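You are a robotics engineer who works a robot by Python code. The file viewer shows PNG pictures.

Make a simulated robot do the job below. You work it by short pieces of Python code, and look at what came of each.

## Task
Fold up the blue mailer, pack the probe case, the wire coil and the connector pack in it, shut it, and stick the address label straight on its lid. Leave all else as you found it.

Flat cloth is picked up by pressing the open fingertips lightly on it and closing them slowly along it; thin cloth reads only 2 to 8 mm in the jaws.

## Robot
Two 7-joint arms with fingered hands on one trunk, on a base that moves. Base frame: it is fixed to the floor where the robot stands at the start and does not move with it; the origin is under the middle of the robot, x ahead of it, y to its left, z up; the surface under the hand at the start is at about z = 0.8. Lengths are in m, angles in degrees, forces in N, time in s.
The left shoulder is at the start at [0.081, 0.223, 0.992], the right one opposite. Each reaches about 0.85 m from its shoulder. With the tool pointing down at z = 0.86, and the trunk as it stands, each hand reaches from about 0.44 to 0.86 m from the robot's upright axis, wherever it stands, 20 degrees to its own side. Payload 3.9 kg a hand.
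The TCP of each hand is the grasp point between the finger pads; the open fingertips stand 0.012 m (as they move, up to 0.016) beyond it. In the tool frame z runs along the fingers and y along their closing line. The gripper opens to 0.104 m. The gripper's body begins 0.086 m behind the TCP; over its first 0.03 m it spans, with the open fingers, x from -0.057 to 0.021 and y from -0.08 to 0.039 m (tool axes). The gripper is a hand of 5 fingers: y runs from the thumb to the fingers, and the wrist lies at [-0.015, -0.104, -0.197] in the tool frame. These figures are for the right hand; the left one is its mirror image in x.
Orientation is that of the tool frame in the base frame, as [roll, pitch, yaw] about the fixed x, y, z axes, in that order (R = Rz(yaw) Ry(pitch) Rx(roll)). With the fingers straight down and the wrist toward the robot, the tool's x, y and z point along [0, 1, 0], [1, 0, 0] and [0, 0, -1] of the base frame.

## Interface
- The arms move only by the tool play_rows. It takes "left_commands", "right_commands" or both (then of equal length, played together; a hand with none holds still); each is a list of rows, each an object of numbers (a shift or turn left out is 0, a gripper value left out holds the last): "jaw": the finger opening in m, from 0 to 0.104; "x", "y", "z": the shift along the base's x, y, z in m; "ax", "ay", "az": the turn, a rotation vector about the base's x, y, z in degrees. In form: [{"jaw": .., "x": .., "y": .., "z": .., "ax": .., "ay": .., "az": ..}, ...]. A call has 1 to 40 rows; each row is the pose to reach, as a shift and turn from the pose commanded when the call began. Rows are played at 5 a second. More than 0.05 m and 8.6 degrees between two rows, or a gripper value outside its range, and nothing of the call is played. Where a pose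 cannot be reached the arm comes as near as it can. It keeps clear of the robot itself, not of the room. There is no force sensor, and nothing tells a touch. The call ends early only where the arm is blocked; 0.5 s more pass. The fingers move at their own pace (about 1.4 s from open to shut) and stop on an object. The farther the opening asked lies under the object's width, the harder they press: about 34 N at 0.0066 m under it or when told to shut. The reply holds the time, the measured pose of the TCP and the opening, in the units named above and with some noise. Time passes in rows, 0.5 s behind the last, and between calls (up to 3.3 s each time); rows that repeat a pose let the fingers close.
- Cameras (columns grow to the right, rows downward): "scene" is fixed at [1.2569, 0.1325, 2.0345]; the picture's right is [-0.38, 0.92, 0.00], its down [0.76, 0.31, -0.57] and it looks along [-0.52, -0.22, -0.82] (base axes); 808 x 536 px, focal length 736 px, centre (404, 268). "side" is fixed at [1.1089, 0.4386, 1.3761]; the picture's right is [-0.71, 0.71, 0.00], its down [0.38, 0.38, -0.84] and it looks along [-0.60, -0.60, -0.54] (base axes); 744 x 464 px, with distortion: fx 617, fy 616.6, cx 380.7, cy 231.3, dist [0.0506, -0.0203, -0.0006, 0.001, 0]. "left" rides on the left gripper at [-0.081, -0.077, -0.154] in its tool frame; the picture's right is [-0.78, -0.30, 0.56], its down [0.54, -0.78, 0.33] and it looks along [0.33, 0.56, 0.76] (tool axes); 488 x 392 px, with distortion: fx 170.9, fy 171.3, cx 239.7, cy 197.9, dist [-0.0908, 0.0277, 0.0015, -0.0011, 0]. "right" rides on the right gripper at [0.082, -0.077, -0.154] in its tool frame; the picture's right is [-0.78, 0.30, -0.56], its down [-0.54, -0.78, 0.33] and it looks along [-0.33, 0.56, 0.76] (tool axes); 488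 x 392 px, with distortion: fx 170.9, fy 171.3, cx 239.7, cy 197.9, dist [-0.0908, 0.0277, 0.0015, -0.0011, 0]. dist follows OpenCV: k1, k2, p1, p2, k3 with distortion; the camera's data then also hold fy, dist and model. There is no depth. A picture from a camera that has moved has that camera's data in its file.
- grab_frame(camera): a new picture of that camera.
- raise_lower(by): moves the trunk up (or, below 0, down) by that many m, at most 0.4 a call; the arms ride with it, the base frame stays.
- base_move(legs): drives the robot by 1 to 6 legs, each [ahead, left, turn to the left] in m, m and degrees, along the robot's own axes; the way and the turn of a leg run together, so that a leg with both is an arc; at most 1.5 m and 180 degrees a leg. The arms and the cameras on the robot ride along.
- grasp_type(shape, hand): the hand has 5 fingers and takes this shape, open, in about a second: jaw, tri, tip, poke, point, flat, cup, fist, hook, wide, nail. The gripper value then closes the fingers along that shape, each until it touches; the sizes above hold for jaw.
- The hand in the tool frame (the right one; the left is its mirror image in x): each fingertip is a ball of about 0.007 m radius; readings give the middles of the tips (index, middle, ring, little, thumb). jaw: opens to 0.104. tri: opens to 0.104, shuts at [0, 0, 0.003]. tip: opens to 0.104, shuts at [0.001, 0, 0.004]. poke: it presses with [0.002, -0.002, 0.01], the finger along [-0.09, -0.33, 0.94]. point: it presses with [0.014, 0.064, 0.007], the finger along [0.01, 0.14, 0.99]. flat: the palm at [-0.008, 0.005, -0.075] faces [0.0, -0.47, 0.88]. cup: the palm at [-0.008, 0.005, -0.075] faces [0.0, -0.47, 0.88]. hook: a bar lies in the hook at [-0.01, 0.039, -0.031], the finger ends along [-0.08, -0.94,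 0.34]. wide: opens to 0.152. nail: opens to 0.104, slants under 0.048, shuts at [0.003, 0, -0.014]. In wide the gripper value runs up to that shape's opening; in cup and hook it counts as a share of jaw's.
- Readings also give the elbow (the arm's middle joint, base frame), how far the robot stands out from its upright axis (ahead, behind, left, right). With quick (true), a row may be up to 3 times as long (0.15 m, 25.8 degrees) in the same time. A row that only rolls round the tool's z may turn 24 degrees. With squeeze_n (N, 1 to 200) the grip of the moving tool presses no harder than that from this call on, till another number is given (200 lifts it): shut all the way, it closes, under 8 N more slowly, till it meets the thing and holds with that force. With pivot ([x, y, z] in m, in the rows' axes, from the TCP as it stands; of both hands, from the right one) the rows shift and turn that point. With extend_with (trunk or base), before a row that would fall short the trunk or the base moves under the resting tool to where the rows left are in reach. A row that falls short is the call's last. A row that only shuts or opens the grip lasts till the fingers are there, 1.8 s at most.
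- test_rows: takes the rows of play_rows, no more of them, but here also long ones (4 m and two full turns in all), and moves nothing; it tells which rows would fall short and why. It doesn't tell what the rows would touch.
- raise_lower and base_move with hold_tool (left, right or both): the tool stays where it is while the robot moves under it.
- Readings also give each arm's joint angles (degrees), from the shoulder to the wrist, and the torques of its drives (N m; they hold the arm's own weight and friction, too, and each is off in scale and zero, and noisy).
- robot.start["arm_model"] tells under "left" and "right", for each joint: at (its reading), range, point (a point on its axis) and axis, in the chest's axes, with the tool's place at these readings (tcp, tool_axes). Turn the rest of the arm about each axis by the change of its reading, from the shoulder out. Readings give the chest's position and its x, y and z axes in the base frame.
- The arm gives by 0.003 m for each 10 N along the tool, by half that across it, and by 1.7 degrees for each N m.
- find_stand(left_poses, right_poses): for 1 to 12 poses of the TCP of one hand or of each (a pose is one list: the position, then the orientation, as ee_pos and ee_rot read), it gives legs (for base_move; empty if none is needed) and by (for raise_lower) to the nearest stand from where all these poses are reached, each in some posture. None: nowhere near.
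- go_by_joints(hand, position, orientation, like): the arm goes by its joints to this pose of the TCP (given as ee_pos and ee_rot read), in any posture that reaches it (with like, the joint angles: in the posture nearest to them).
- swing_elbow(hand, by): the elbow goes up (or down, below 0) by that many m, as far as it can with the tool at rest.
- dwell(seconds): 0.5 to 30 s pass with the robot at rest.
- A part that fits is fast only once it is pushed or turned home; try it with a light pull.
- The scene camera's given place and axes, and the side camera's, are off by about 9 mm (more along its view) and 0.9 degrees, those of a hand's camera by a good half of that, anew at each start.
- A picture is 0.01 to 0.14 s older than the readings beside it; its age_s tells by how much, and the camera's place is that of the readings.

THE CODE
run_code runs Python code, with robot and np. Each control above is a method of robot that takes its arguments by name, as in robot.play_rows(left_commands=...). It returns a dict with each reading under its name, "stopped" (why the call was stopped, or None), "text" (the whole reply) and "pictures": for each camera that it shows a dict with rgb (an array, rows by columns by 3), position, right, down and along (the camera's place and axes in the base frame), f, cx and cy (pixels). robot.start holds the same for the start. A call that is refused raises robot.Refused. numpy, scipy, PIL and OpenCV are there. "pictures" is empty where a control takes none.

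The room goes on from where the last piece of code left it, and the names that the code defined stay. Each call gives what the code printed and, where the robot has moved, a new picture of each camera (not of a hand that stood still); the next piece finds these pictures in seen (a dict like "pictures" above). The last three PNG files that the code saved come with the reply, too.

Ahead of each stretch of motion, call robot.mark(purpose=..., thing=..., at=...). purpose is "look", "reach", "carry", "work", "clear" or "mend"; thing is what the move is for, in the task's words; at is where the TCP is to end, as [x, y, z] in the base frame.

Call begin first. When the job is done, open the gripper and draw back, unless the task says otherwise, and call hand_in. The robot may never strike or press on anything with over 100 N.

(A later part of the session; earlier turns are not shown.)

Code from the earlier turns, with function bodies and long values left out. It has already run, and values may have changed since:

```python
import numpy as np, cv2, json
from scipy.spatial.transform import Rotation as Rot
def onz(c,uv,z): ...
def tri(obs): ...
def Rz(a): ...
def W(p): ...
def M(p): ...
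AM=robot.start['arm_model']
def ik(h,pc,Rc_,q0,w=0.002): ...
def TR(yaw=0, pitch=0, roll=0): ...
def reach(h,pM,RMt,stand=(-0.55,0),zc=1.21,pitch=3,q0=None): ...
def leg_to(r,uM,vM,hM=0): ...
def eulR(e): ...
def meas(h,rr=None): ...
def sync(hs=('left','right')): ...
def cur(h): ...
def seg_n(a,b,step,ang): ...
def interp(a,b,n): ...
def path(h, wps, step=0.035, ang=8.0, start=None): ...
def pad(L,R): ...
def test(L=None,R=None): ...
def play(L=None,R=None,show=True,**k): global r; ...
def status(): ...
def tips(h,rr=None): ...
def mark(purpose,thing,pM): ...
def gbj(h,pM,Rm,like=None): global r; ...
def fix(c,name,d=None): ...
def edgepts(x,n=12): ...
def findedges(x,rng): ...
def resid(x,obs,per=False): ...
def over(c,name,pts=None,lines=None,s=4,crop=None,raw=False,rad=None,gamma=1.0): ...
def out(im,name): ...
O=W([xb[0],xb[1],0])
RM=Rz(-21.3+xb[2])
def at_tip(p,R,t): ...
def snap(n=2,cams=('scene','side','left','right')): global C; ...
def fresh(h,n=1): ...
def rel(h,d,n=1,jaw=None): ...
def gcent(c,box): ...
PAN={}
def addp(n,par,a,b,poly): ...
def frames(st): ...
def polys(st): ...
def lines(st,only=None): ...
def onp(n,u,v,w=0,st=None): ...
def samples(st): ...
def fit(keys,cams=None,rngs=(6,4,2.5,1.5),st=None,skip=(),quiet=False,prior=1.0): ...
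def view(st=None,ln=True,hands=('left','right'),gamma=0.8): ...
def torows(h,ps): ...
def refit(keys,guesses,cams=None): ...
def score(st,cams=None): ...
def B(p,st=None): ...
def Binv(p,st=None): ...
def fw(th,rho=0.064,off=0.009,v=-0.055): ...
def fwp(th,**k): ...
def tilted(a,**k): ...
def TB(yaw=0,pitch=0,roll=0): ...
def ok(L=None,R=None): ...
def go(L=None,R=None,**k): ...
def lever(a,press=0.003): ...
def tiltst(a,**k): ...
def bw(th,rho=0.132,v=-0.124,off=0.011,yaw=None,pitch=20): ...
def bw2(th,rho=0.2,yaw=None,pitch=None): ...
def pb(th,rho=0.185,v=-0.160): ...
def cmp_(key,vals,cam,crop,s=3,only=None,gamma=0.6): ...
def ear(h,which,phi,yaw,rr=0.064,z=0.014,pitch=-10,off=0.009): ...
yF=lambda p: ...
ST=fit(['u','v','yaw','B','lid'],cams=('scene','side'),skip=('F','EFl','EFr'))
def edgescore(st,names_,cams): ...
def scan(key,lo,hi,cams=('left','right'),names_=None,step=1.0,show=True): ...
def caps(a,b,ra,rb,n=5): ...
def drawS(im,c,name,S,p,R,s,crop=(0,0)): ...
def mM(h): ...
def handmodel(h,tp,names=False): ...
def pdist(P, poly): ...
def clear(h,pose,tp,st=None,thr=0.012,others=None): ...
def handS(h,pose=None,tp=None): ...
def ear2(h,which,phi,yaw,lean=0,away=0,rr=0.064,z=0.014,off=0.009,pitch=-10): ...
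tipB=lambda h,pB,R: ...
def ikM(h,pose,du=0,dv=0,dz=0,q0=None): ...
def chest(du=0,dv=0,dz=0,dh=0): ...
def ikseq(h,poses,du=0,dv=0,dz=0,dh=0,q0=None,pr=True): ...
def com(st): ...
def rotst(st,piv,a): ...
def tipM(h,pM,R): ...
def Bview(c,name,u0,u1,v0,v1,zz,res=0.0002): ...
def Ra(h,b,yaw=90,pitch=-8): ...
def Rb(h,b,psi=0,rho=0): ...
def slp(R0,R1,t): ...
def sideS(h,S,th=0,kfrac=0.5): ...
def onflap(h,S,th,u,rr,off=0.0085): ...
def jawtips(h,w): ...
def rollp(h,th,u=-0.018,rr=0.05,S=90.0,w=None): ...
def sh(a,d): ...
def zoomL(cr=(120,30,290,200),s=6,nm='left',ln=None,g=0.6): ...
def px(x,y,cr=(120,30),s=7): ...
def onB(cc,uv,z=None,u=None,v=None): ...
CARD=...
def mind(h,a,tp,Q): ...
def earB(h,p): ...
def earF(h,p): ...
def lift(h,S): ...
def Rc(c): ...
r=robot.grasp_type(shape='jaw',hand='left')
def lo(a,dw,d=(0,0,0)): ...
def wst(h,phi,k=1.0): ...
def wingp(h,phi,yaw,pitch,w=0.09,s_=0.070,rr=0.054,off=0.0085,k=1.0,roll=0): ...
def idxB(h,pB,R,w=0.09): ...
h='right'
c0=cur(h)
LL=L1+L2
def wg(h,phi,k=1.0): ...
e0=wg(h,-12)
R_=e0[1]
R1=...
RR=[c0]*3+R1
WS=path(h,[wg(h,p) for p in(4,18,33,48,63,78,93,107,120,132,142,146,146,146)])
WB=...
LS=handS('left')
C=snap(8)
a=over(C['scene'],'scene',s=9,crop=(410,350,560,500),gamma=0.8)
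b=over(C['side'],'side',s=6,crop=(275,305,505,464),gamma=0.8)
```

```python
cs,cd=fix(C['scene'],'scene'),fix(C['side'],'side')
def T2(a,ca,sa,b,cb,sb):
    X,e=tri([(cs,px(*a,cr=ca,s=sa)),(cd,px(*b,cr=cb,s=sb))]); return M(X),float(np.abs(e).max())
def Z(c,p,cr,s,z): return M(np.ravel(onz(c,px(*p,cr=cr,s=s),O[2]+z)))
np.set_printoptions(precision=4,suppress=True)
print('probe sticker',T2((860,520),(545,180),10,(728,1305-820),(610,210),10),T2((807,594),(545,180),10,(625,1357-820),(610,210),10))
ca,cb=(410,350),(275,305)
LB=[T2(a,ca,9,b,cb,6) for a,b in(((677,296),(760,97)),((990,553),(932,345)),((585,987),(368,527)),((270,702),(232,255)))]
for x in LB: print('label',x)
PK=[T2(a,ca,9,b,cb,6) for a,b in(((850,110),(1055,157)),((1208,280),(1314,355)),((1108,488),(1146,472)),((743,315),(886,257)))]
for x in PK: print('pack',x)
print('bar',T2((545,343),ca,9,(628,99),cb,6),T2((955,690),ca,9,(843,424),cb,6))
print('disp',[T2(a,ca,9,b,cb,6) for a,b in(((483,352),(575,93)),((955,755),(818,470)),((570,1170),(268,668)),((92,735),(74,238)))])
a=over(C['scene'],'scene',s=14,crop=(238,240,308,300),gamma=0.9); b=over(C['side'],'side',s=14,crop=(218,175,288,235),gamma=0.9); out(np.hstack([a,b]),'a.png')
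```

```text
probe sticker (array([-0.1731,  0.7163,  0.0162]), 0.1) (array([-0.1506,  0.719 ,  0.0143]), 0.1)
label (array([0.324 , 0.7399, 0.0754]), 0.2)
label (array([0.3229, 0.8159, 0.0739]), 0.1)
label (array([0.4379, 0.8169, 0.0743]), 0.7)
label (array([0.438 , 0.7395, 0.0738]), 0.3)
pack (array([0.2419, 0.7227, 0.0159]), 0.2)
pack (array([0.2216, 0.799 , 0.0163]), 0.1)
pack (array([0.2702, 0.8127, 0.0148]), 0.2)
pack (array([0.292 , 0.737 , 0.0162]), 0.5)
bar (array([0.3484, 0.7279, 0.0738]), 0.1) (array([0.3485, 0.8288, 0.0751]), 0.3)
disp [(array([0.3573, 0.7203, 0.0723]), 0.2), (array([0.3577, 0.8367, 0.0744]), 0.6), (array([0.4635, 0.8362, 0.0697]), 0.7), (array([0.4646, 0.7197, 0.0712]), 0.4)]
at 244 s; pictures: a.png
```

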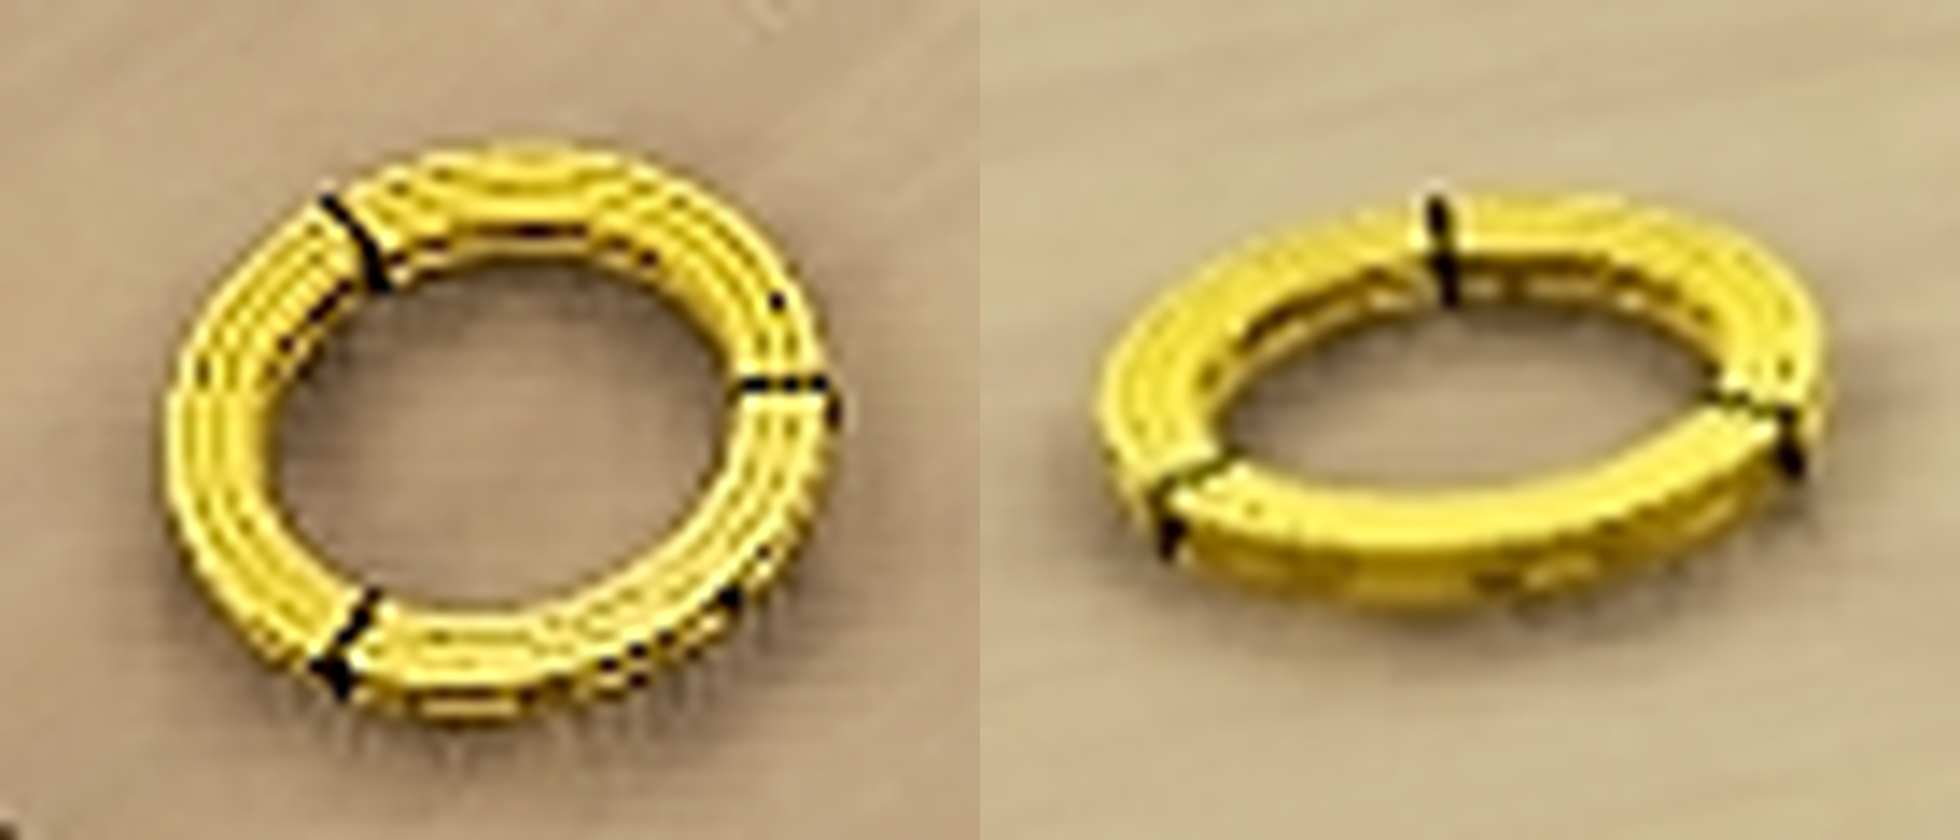

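```python
cp=(545,180)
PC=[Z(cs,p,cp,10,0.0145) for p in((210,115),(1020,585),(915,712),(92,238))]; print(np.array(PC))
st_=[Z(cs,p,cp,10,0.0153) for p in((320,207),(860,520),(807,594),(262,277))]; print(np.array(st_),np.mean(st_,0))
for a,b in(((345,210),(1440-980,205)),((785,385),(1755-980,405)),((355,622),(1195-980,480))): print(T2(a,(238,240),14,b,(218,175),14))
def ring(c,R,z): a=np.linspace(0,2*np.pi,40); return np.c_[c[0]+R*np.cos(a),c[1]+R*np.sin(a),np.full(40,z)]
ties=np.array([T2(a,(238,240),14,b,(218,175),14)[0] for a,b in(((345,210),(1440-980,205)),((785,385),(1755-980,405)),((355,622),(1195-980,480)))]); cc_=ties.mean(0); print(cc_,np.linalg.norm(ties-cc_,axis=1))
ln=[ring(cc_,0.0465,0.009),ring(cc_,0.0335,0.009),ring(cc_,0.0465,-0.002)]
a=over(C['scene'],'scene',s=14,crop=(238,240,308,300),lines=ln); b=over(C['side'],'side',s=14,crop=(218,175,288,235),lines=ln); out(np.hstack([a,b]),'a.png')
```

```text
[[-0.1689  0.5518  0.0145]
 [-0.1832  0.7492  0.0145]
 [-0.1409  0.7522  0.0145]
 [-0.1237  0.5548  0.0145]]
[[-0.1639  0.5848  0.0153]
 [-0.1737  0.7161  0.0153]
 [-0.15    0.7193  0.0153]
 [-0.1397  0.5876  0.0153]] [-0.1568  0.6519  0.0153]
(array([0.3959, 0.2102, 0.011 ]), 0.0)
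(array([0.3707, 0.279 , 0.0098]), 0.2)
(array([0.4409, 0.2657, 0.0083]), 0.3)
[0.4025 0.2516 0.0097] [0.042  0.042  0.0409]
at 244 s; pictures: a.png
```

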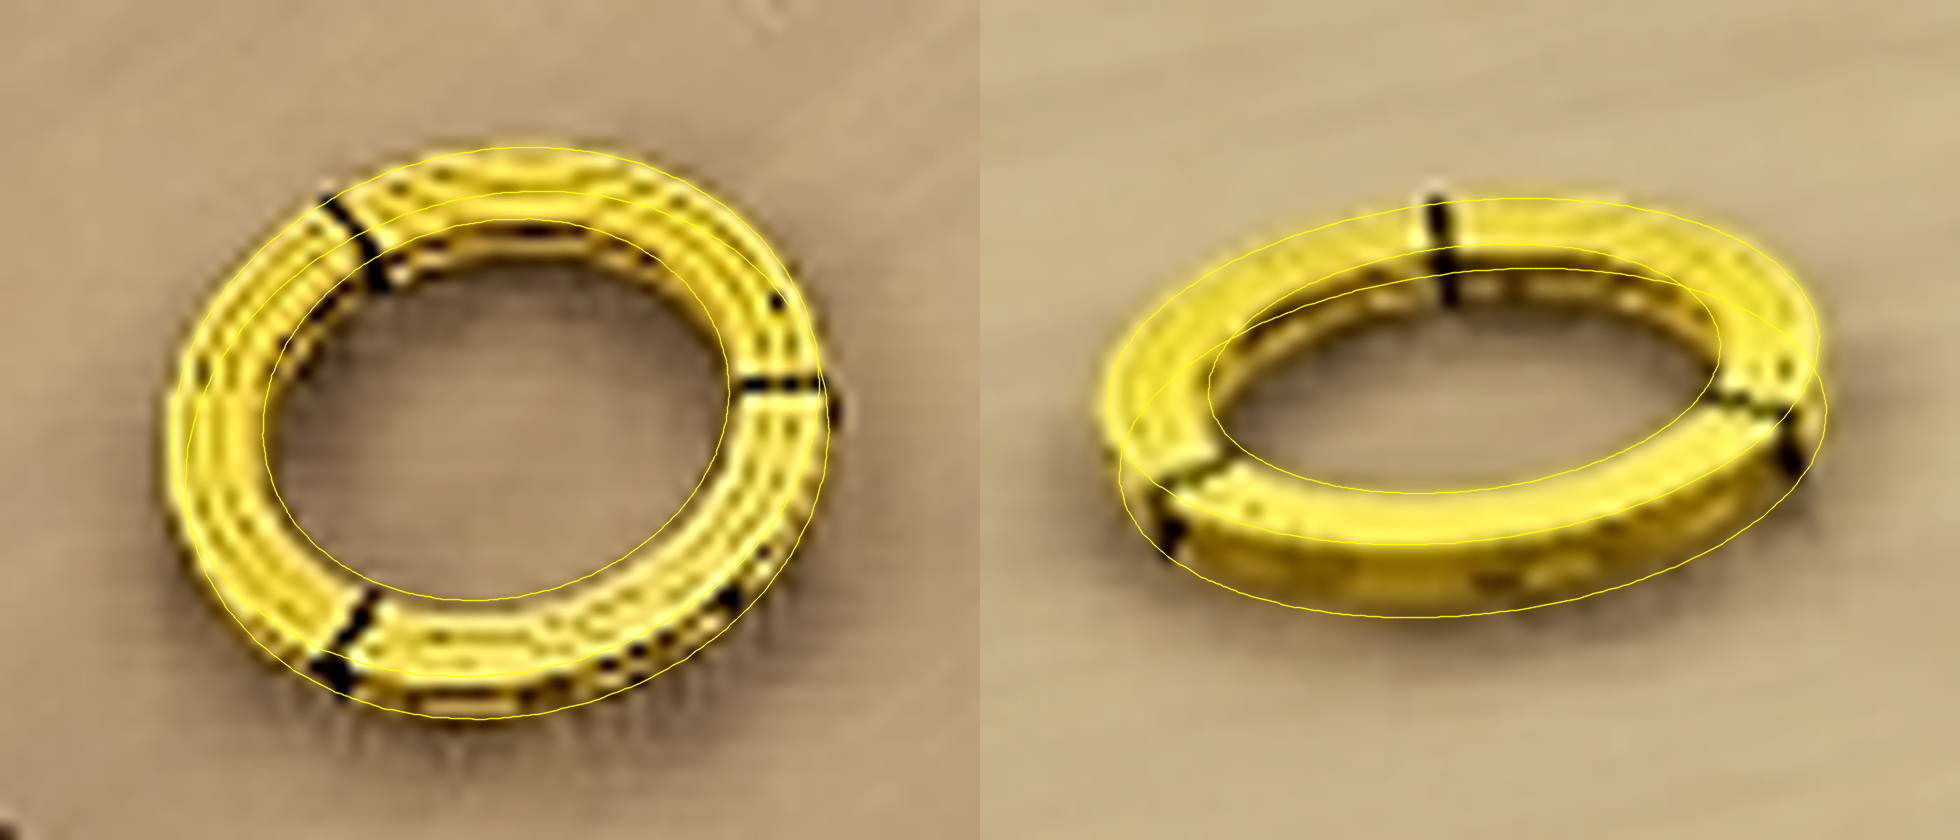

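```python
CASE=np.array([-0.1555,0.652]); CASE_Y=4.5; COIL=np.array([0.4025,0.2516]); PACK=np.array([0.2564,0.768]); PACK_Y=15.5
def P6(p,R): return [float(x) for x in np.r_[W(p),Rot.from_matrix(RM@R).as_euler('xyz',degrees=True)]]
def fs(L=None,R=None):
    kw={}
    if L: kw['left_poses']=[P6(*a[:2]) for a in L]
    if R: kw['right_poses']=[P6(*a[:2]) for a in R]
    try: print(robot.find_stand(**kw)['text'])
    except Exception as e: print(e)
gC=(np.r_[CASE,0.0095],TR(CASE_Y),0.07); gP=(np.r_[PACK,0.011],TR(PACK_Y-90),0.104); gW=(np.r_[COIL,0.009],TR(10),0.104)
fs(L=[gC]); fs(L=[gP]); fs(R=[gW]); fs(L=[gP],R=[gW])
print(M(np.r_[r['robot x, y, heading'][:2],0.8]),chest()[0],r['trunk travel left (down, up)'],r['stands out'])
print(robot.start['chest position'],robot.start['chest axes'],robot.start['stands out'],robot.start['trunk travel left (down, up)'])
print(AM['left']['point'][:3] if 'point' in AM['left'] else AM['left'].keys())
print(ikseq('left',[gC]).round())
```

```text
legs: []
by: -0.2
legs: [[0.3, 0.45, 0.0], [0.0, 0.0, -15.0]]
by: -0.1
legs: [[0.3, 0.375, 0.0], [0.0, 0.0, 15.0]]
by: -0.1
legs: [[0.3, 0.525, 0.0]]
by: -0.1
[-0.5867  0.0031 -0.003 ] [-0.5706  0.0022  0.4113] [-0.324, 0.067] [0.523, 0.332, 0.4, 0.617]
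[0.0452, 0.0025, 1.0024] [[0.9679, -0.0002, -0.2513], [0.0, 1.0, -0.0008], [0.2513, 0.0008, 0.9679]] [0.64, 0.439, 0.568, 0.437] [-0.125, 0.266]
[[0.0373, 0.1527, 0.0003], [0.0373, 0.2222, 0.0003], [0.0927, 0.3033, 0.0047]]
left max err 0 mm 0.0 deg qmin [0, 59, 12, 66, 76, -51, -29] qmax [0, 59, 12, 66, 76, -51, -29]
[[ -0.  59.  12.  66.  76. -51. -29.   0.   0.]]
at 244 s; pictures: scene, side
```

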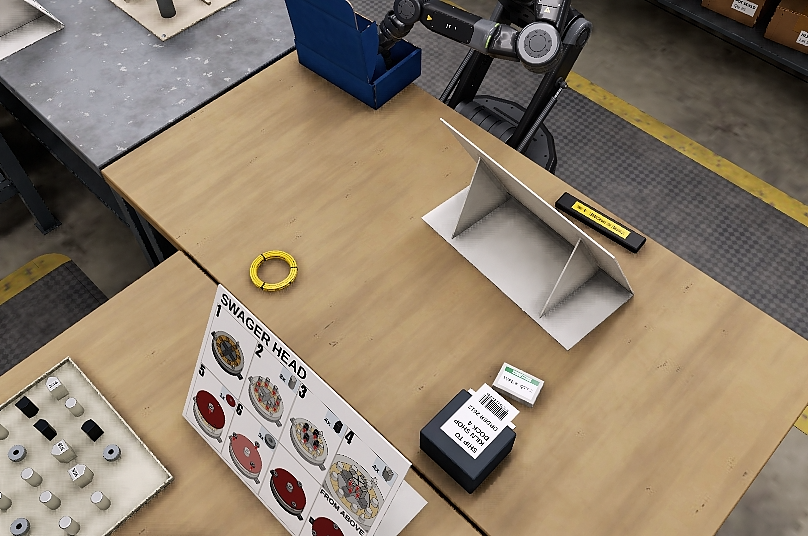

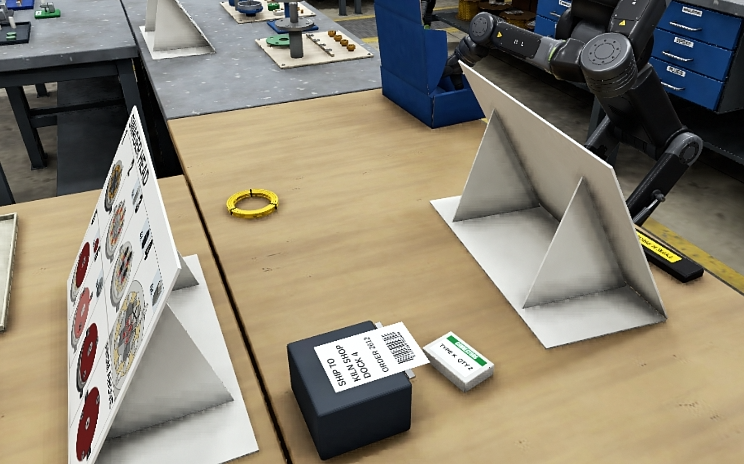

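```python
h='left'; c0=cur(h)
P1=path(h,[(c0[0]+[0.003,-0.001,0.019],None,0.085,-2),(B([-0.002,-0.012,0.021]),TR(0),0.066)],ang=8.4)
for a in P1[1:]: print(clear(h,a,jawtips(h,a[2]),thr=0.01))
e=B([0.024,-0.012,0.021]); 
P2=path(h,[(e,None,None,-1),(e+[0.07,0,0],None,None,-4)],start=P1[-1])
SN={**ST,'u':ST['u']+0.07,'yaw':1.0}; e2=P2[-1][0]
gC=(np.r_[CASE+[0.0004,-0.005],0.0105],TR(CASE_Y),0.066)
P3=path(h,[(e2+[-0.018,0,0.03],None,None),(e2+[-0.04,0.005,0.09],None,None),(e2+[-0.095,0.07,0.1],None,None),([-0.175,0.2,0.11],None,None),([-0.175,0.56,0.085],gC[1],None),(gC[0]+[-0.004,-0.005,0.05],None,None)],start=P2[-1],step=0.048)
for a in P3[:8]: print(np.round(a[0],3),clear(h,a,jawtips(h,a[2]),SN,thr=0.012))
print(min(mind(h,a,jawtips(h,0.066),CARD) for a in P3+[gC]))
ikseq(h,P1+P2+P3+[gC]); print(len(P1+P2+P3),ok(P1+P2+P3+[gC]))
```

```text
['base:iT 9']
['base:iT 9']
['base:iT 9']
['base:iT 9']
['base:iT 10']
['base:iT 10']
[]
[-0.065 -0.079  0.052] []
[-0.076 -0.077  0.082] []
[-0.087 -0.074  0.112] []
[-0.115 -0.042  0.116] []
[-0.142 -0.009  0.122] []
[-0.149  0.033  0.119] []
[-0.155  0.075  0.117] []
[-0.162  0.116  0.115] []
0.03052083233604439
left max err 0 mm 0.0 deg qmin [14, 0, -75, 67, 3, -108, -32] qmax [53, 101, -41, 136, 117, -18, 73]
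33 True
at 244 s; pictures: scene, side
```

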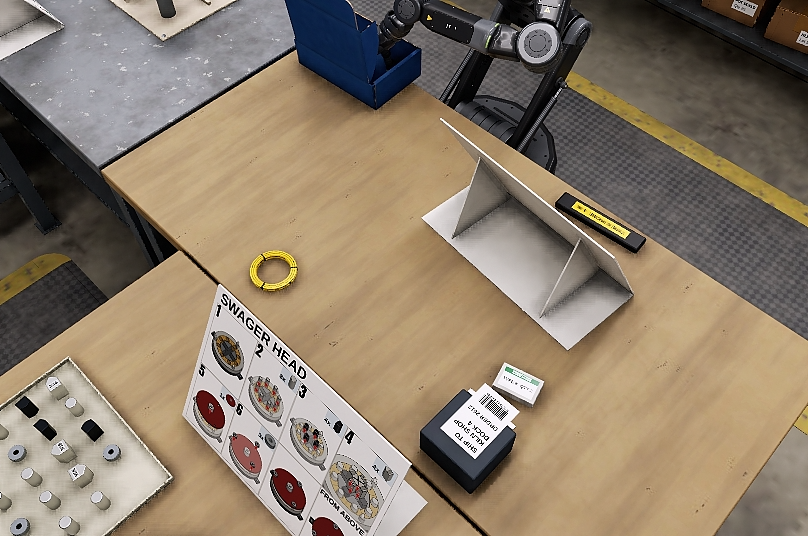

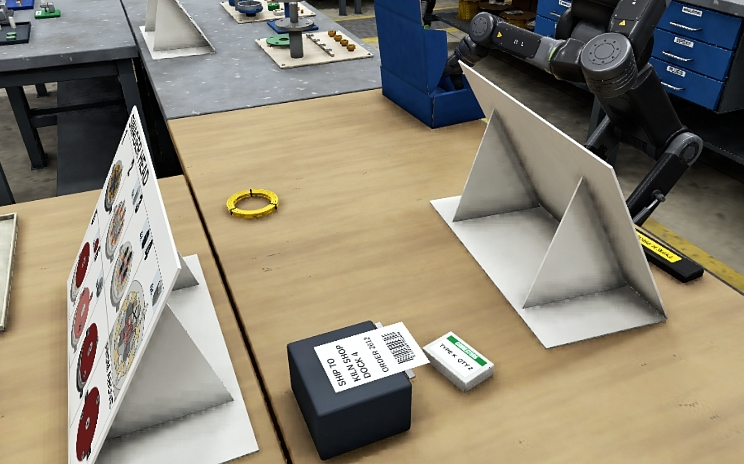

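```python
mark('work','blue mailer (push it onto the table)',P2[-1][0])
play(P1+P2,show=False)
mark('reach','probe case',gC[0])
play(P3)
C=snap(3); ST.update(SN)
ST.update(refit(['u','v','yaw','B','lid'],[{**ST,'u':ST['u']+du,'v':ST['v']+dv,'yaw':y} for du in(-.01,0,.01) for dv in(-.01,0,.01) for y in(-8,-4,0,4,8)],cams=('scene','side')))
def rect(c,a,b,yaw,z): 
    q=np.array([[a,b],[a,-b],[-a,-b],[-a,b],[a,b]])/2; return np.c_[q@Rz(yaw)[:2,:2].T+c[:2],np.full(5,z)]
view(hands=('right',)); out(over(C['left'],'left',s=2.5,lines=[rect(CASE,0.043,0.198,CASE_Y,0.0145)]),'c.png')
```

```text
t 252.6 stopped: None
left M [-0.1575, 0.6431, 0.0586] err mm [1.6, 1.1, -1.9] deg [0.2, 0.9, -0.0] w 0.0659 jaw q [19, 90, -45, 75, 113, -27, -24] tau [5.65, 13.78, 5.41, -0.89, 0.01, 0.72, 0.12] elb [-0.55, 0.55, 0.4]
right M [-0.1904, -0.2417, 0.1373] err mm [1.3, 0.2, 1.9] deg [0.1, -0.1, -0.1] w 0.0879 jaw q [70, 86, -88, 129, 78, -28, -4] tau [7.59, 1.9, 6.68, 2.36, 0.37, 0.92, -0.1] elb [-0.53, -0.54, 0.39]
{'u': -0.0615, 'v': -0.0675, 'yaw': 5.78, 'B': (85.5, 53), 'lid': (-2.1, 34)} [('scene', 175, 0.36), ('side', 224, 0.19)]
at 253 s; pictures: scene, left, side, a.png, b.png, c.png
```

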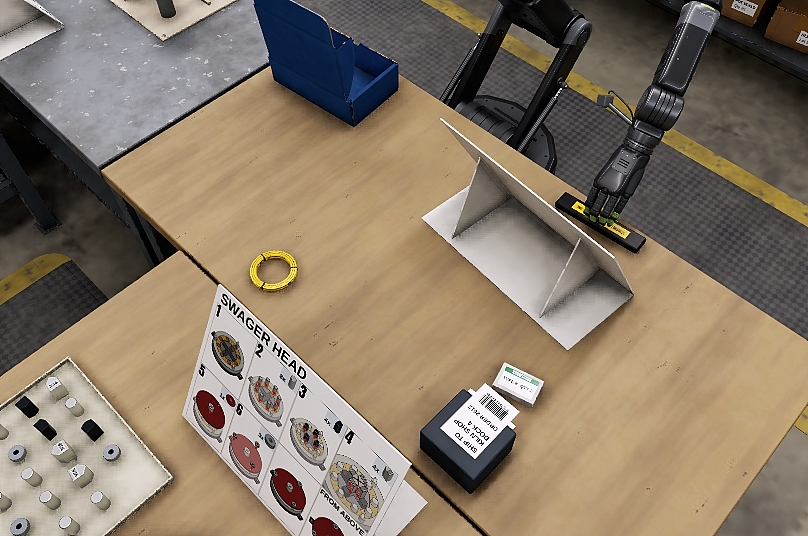

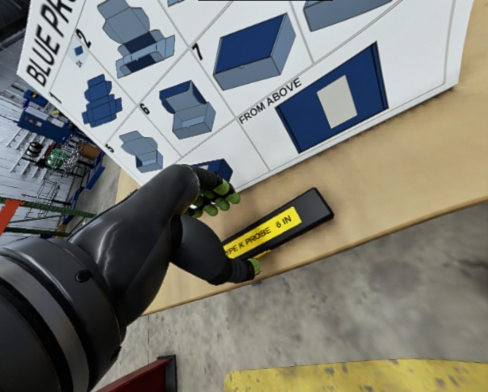

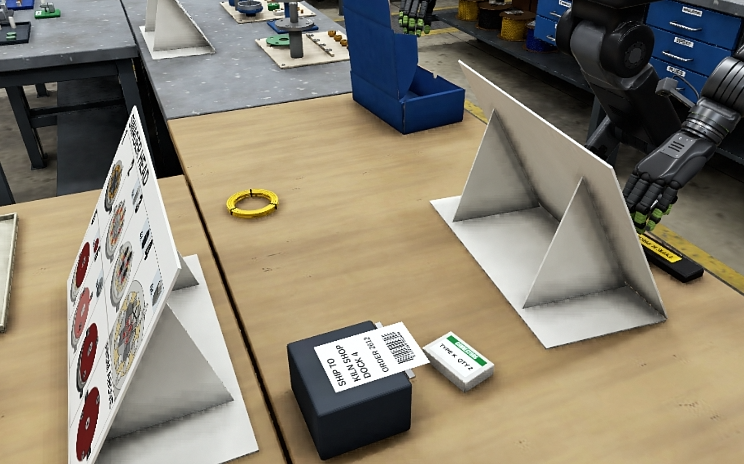

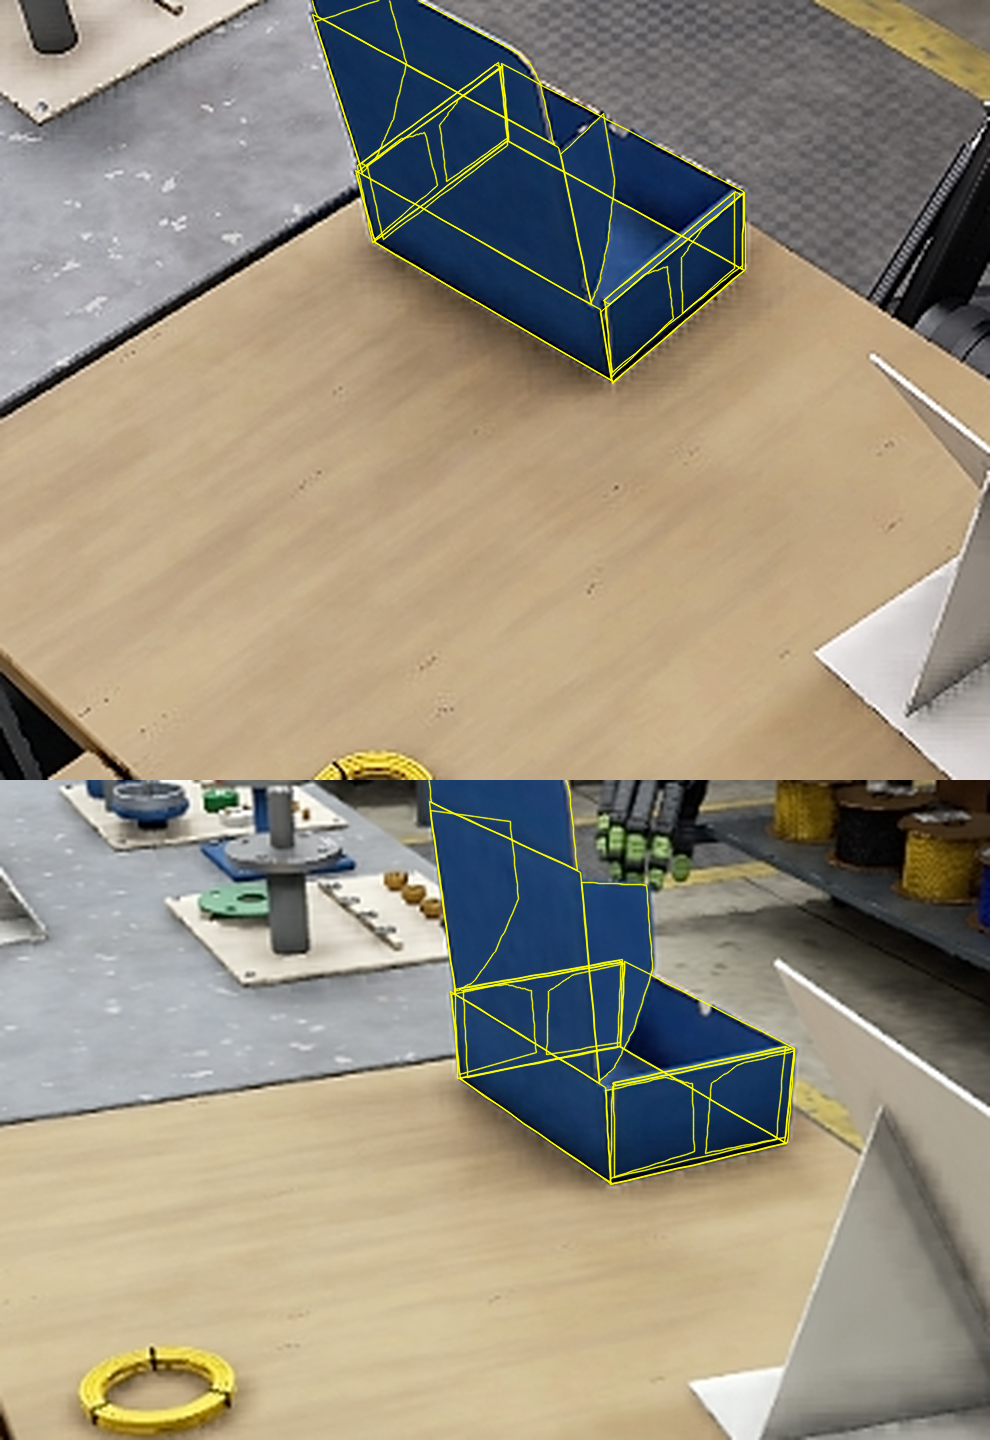

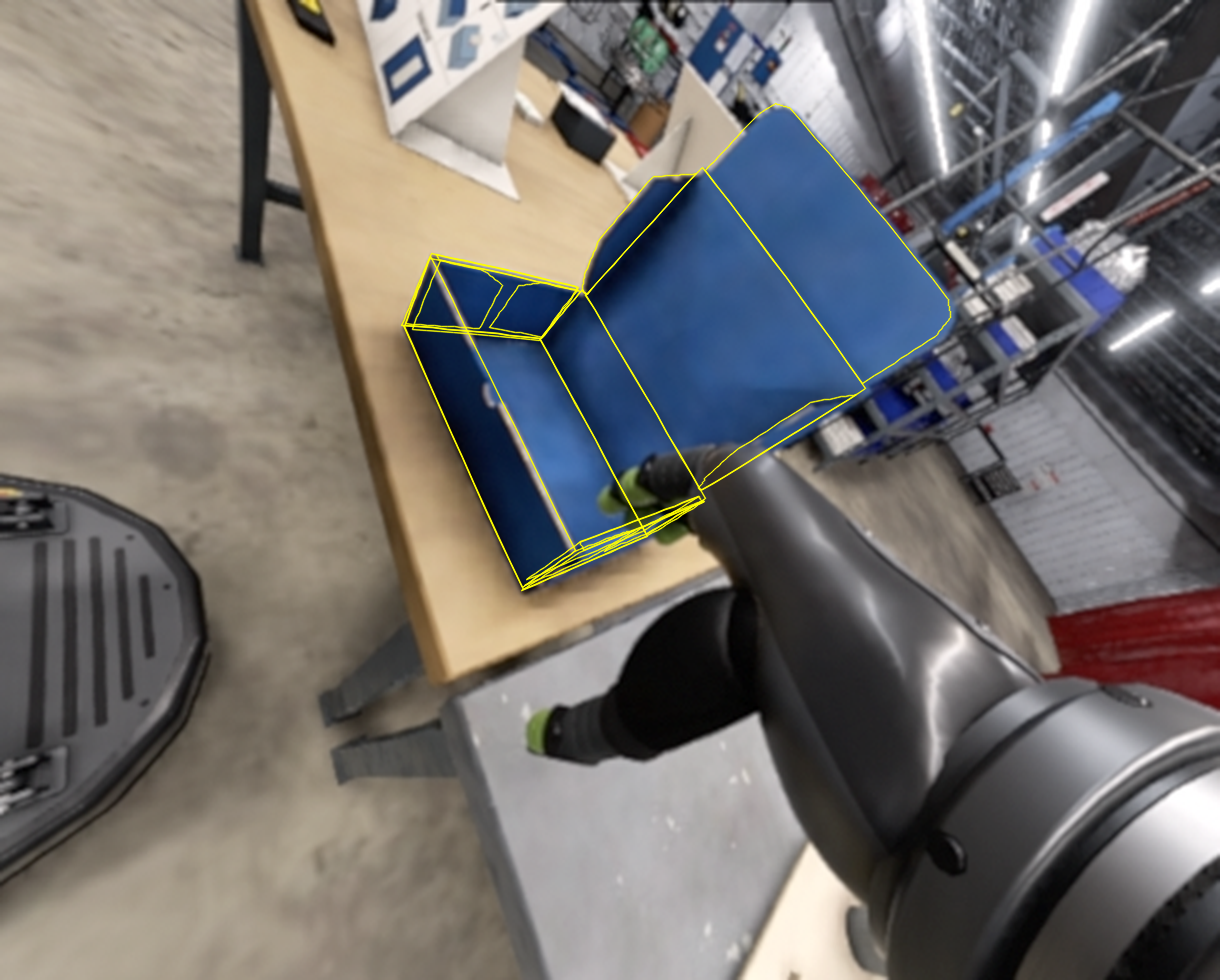

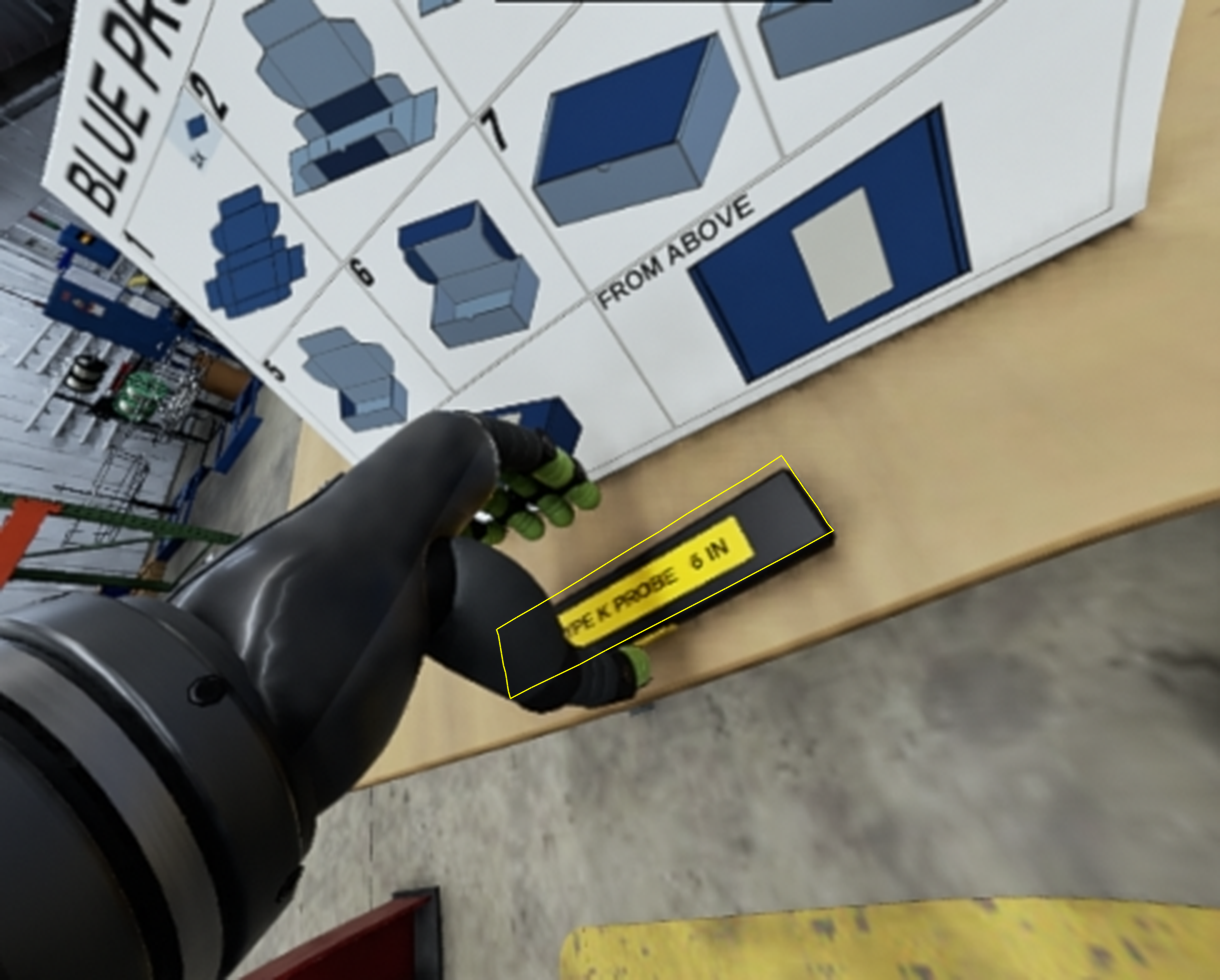

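```python
import inspect
snap(3)
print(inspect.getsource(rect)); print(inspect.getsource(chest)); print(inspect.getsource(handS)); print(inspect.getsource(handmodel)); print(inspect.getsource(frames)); print(PAN); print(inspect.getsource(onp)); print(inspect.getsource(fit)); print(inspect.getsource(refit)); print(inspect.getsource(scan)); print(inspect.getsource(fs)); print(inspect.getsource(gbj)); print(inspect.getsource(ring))
status()
L_=lines(ST)
out(over(C['scene'],'scene',lines=L_,s=2,gamma=0.8),'a.png')
out(over(C['side'],'side',lines=L_,s=2,gamma=0.8),'b.png')
out(over(C['left'],'left',s=3,gamma=0.8),'c.png')
```

```text
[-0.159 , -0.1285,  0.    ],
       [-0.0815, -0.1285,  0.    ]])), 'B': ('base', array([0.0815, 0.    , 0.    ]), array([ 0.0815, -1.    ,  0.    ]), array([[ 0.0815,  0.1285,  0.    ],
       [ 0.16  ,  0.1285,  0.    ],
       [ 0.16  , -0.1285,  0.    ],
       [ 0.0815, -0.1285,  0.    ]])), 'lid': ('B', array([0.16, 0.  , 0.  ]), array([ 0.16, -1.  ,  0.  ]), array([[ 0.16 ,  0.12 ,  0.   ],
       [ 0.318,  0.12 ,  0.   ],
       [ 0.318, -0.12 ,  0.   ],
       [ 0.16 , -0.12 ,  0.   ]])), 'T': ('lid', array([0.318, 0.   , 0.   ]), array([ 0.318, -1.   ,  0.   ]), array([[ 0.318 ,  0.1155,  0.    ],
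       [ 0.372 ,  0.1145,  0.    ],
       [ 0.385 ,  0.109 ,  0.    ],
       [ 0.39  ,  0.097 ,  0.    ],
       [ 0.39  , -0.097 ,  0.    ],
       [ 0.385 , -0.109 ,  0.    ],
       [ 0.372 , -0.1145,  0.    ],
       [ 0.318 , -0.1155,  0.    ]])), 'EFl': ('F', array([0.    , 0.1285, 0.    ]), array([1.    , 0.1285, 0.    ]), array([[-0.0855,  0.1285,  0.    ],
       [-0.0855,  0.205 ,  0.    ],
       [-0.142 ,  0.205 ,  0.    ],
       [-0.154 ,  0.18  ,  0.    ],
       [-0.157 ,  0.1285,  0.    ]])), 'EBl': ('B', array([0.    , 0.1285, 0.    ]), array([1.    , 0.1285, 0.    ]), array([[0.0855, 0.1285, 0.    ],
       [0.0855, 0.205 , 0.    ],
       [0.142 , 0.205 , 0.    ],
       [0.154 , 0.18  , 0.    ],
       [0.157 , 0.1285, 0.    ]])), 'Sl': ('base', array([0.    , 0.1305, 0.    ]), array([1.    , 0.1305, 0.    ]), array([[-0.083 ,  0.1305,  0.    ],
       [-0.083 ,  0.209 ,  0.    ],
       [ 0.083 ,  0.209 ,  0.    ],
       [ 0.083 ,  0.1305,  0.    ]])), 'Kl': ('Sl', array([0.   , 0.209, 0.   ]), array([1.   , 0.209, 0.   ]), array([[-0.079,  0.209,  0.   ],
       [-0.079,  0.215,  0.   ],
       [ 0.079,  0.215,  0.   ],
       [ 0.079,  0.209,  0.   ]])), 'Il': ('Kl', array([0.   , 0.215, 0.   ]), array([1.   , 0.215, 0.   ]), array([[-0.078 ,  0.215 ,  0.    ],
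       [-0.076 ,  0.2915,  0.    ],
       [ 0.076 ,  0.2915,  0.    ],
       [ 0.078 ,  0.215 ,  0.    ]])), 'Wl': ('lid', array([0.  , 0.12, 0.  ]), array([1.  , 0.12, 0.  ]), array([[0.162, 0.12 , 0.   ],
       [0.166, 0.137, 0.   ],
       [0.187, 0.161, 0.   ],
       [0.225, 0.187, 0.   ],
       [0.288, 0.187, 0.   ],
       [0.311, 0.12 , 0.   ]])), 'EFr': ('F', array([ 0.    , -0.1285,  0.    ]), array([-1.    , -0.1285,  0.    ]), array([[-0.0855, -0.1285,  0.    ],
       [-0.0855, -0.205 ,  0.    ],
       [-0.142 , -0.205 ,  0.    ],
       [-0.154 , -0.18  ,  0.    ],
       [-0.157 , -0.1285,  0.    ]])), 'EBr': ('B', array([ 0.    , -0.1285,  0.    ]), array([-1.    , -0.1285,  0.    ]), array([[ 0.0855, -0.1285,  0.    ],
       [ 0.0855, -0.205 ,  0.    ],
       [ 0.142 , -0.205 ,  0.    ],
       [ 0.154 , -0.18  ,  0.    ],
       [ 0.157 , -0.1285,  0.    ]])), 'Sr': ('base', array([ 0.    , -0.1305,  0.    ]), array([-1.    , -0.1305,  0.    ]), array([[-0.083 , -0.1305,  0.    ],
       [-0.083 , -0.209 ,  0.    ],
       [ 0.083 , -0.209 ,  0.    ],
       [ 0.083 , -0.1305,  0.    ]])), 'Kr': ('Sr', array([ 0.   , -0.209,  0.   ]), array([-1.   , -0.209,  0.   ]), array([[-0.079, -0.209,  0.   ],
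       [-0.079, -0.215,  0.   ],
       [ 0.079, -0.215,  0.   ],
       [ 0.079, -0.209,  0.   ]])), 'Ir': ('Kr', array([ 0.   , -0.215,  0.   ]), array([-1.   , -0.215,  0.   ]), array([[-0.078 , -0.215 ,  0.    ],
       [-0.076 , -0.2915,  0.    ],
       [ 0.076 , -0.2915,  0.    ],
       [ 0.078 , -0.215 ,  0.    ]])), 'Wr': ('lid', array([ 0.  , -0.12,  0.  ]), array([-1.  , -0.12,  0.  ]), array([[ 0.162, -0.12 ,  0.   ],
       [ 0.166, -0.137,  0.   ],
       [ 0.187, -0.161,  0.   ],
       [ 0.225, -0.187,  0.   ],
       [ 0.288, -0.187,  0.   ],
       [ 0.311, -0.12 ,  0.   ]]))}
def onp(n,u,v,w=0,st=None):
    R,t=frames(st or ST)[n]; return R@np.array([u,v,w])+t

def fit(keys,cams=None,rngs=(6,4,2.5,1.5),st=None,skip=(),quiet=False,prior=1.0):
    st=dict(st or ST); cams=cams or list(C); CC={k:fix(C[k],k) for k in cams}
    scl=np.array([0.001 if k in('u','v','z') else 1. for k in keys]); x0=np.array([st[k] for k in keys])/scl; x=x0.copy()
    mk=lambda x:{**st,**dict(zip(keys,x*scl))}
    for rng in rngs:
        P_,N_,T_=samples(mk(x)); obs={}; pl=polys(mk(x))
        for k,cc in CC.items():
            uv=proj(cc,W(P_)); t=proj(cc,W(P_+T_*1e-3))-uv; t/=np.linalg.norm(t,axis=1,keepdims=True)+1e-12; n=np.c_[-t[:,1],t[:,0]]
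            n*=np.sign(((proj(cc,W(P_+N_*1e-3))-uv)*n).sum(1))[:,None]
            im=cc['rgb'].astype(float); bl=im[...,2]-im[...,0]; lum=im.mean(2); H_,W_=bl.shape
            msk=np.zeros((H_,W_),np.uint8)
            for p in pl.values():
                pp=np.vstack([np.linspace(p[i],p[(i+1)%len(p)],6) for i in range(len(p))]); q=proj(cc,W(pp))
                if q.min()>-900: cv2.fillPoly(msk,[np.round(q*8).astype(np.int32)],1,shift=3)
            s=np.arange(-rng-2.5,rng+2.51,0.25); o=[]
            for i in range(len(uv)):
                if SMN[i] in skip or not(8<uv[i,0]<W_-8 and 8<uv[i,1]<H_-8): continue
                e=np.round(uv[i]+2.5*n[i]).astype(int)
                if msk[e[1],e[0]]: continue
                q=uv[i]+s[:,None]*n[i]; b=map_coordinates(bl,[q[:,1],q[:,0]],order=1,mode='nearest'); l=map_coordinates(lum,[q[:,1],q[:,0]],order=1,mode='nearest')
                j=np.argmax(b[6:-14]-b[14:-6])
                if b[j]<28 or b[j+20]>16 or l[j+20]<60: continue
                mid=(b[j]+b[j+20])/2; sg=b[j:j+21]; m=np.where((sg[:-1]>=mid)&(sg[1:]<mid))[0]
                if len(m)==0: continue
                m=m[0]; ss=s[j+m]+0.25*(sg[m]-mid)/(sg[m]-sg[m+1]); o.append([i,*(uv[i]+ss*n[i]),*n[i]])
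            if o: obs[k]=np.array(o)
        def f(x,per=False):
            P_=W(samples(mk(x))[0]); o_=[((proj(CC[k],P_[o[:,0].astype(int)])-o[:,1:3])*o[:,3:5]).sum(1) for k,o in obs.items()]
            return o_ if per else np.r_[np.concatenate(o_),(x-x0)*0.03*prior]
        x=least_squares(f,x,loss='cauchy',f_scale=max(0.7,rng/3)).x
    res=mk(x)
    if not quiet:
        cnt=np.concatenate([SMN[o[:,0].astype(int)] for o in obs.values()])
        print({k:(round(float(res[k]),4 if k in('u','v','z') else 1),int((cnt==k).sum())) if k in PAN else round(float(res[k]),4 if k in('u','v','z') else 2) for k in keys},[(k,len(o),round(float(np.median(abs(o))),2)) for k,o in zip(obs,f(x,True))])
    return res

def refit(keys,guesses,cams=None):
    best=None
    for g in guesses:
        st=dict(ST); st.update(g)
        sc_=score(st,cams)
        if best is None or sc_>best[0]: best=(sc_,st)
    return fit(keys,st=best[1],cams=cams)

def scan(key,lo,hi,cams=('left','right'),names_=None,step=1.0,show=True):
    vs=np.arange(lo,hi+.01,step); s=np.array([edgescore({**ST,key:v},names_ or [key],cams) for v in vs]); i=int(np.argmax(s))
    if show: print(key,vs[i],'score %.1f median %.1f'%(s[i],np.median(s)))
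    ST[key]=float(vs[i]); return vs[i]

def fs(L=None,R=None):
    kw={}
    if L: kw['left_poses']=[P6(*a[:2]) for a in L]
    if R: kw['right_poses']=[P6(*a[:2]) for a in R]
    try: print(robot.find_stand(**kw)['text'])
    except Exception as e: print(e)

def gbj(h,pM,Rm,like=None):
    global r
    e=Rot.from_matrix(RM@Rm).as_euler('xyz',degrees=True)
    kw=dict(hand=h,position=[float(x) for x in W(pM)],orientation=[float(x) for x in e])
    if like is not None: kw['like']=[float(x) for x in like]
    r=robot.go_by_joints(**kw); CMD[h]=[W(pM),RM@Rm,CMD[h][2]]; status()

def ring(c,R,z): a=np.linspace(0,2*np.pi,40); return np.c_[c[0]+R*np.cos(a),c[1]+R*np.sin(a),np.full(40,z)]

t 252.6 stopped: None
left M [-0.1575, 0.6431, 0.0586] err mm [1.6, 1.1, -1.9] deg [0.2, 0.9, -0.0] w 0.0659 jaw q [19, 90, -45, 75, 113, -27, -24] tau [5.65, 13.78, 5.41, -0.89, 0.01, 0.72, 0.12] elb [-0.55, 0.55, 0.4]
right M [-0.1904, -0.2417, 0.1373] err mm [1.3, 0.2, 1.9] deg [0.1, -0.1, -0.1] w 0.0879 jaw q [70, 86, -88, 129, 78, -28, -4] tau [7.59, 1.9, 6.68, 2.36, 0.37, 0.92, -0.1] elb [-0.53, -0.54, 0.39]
at 253 s; pictures: a.png, b.png, c.png
```

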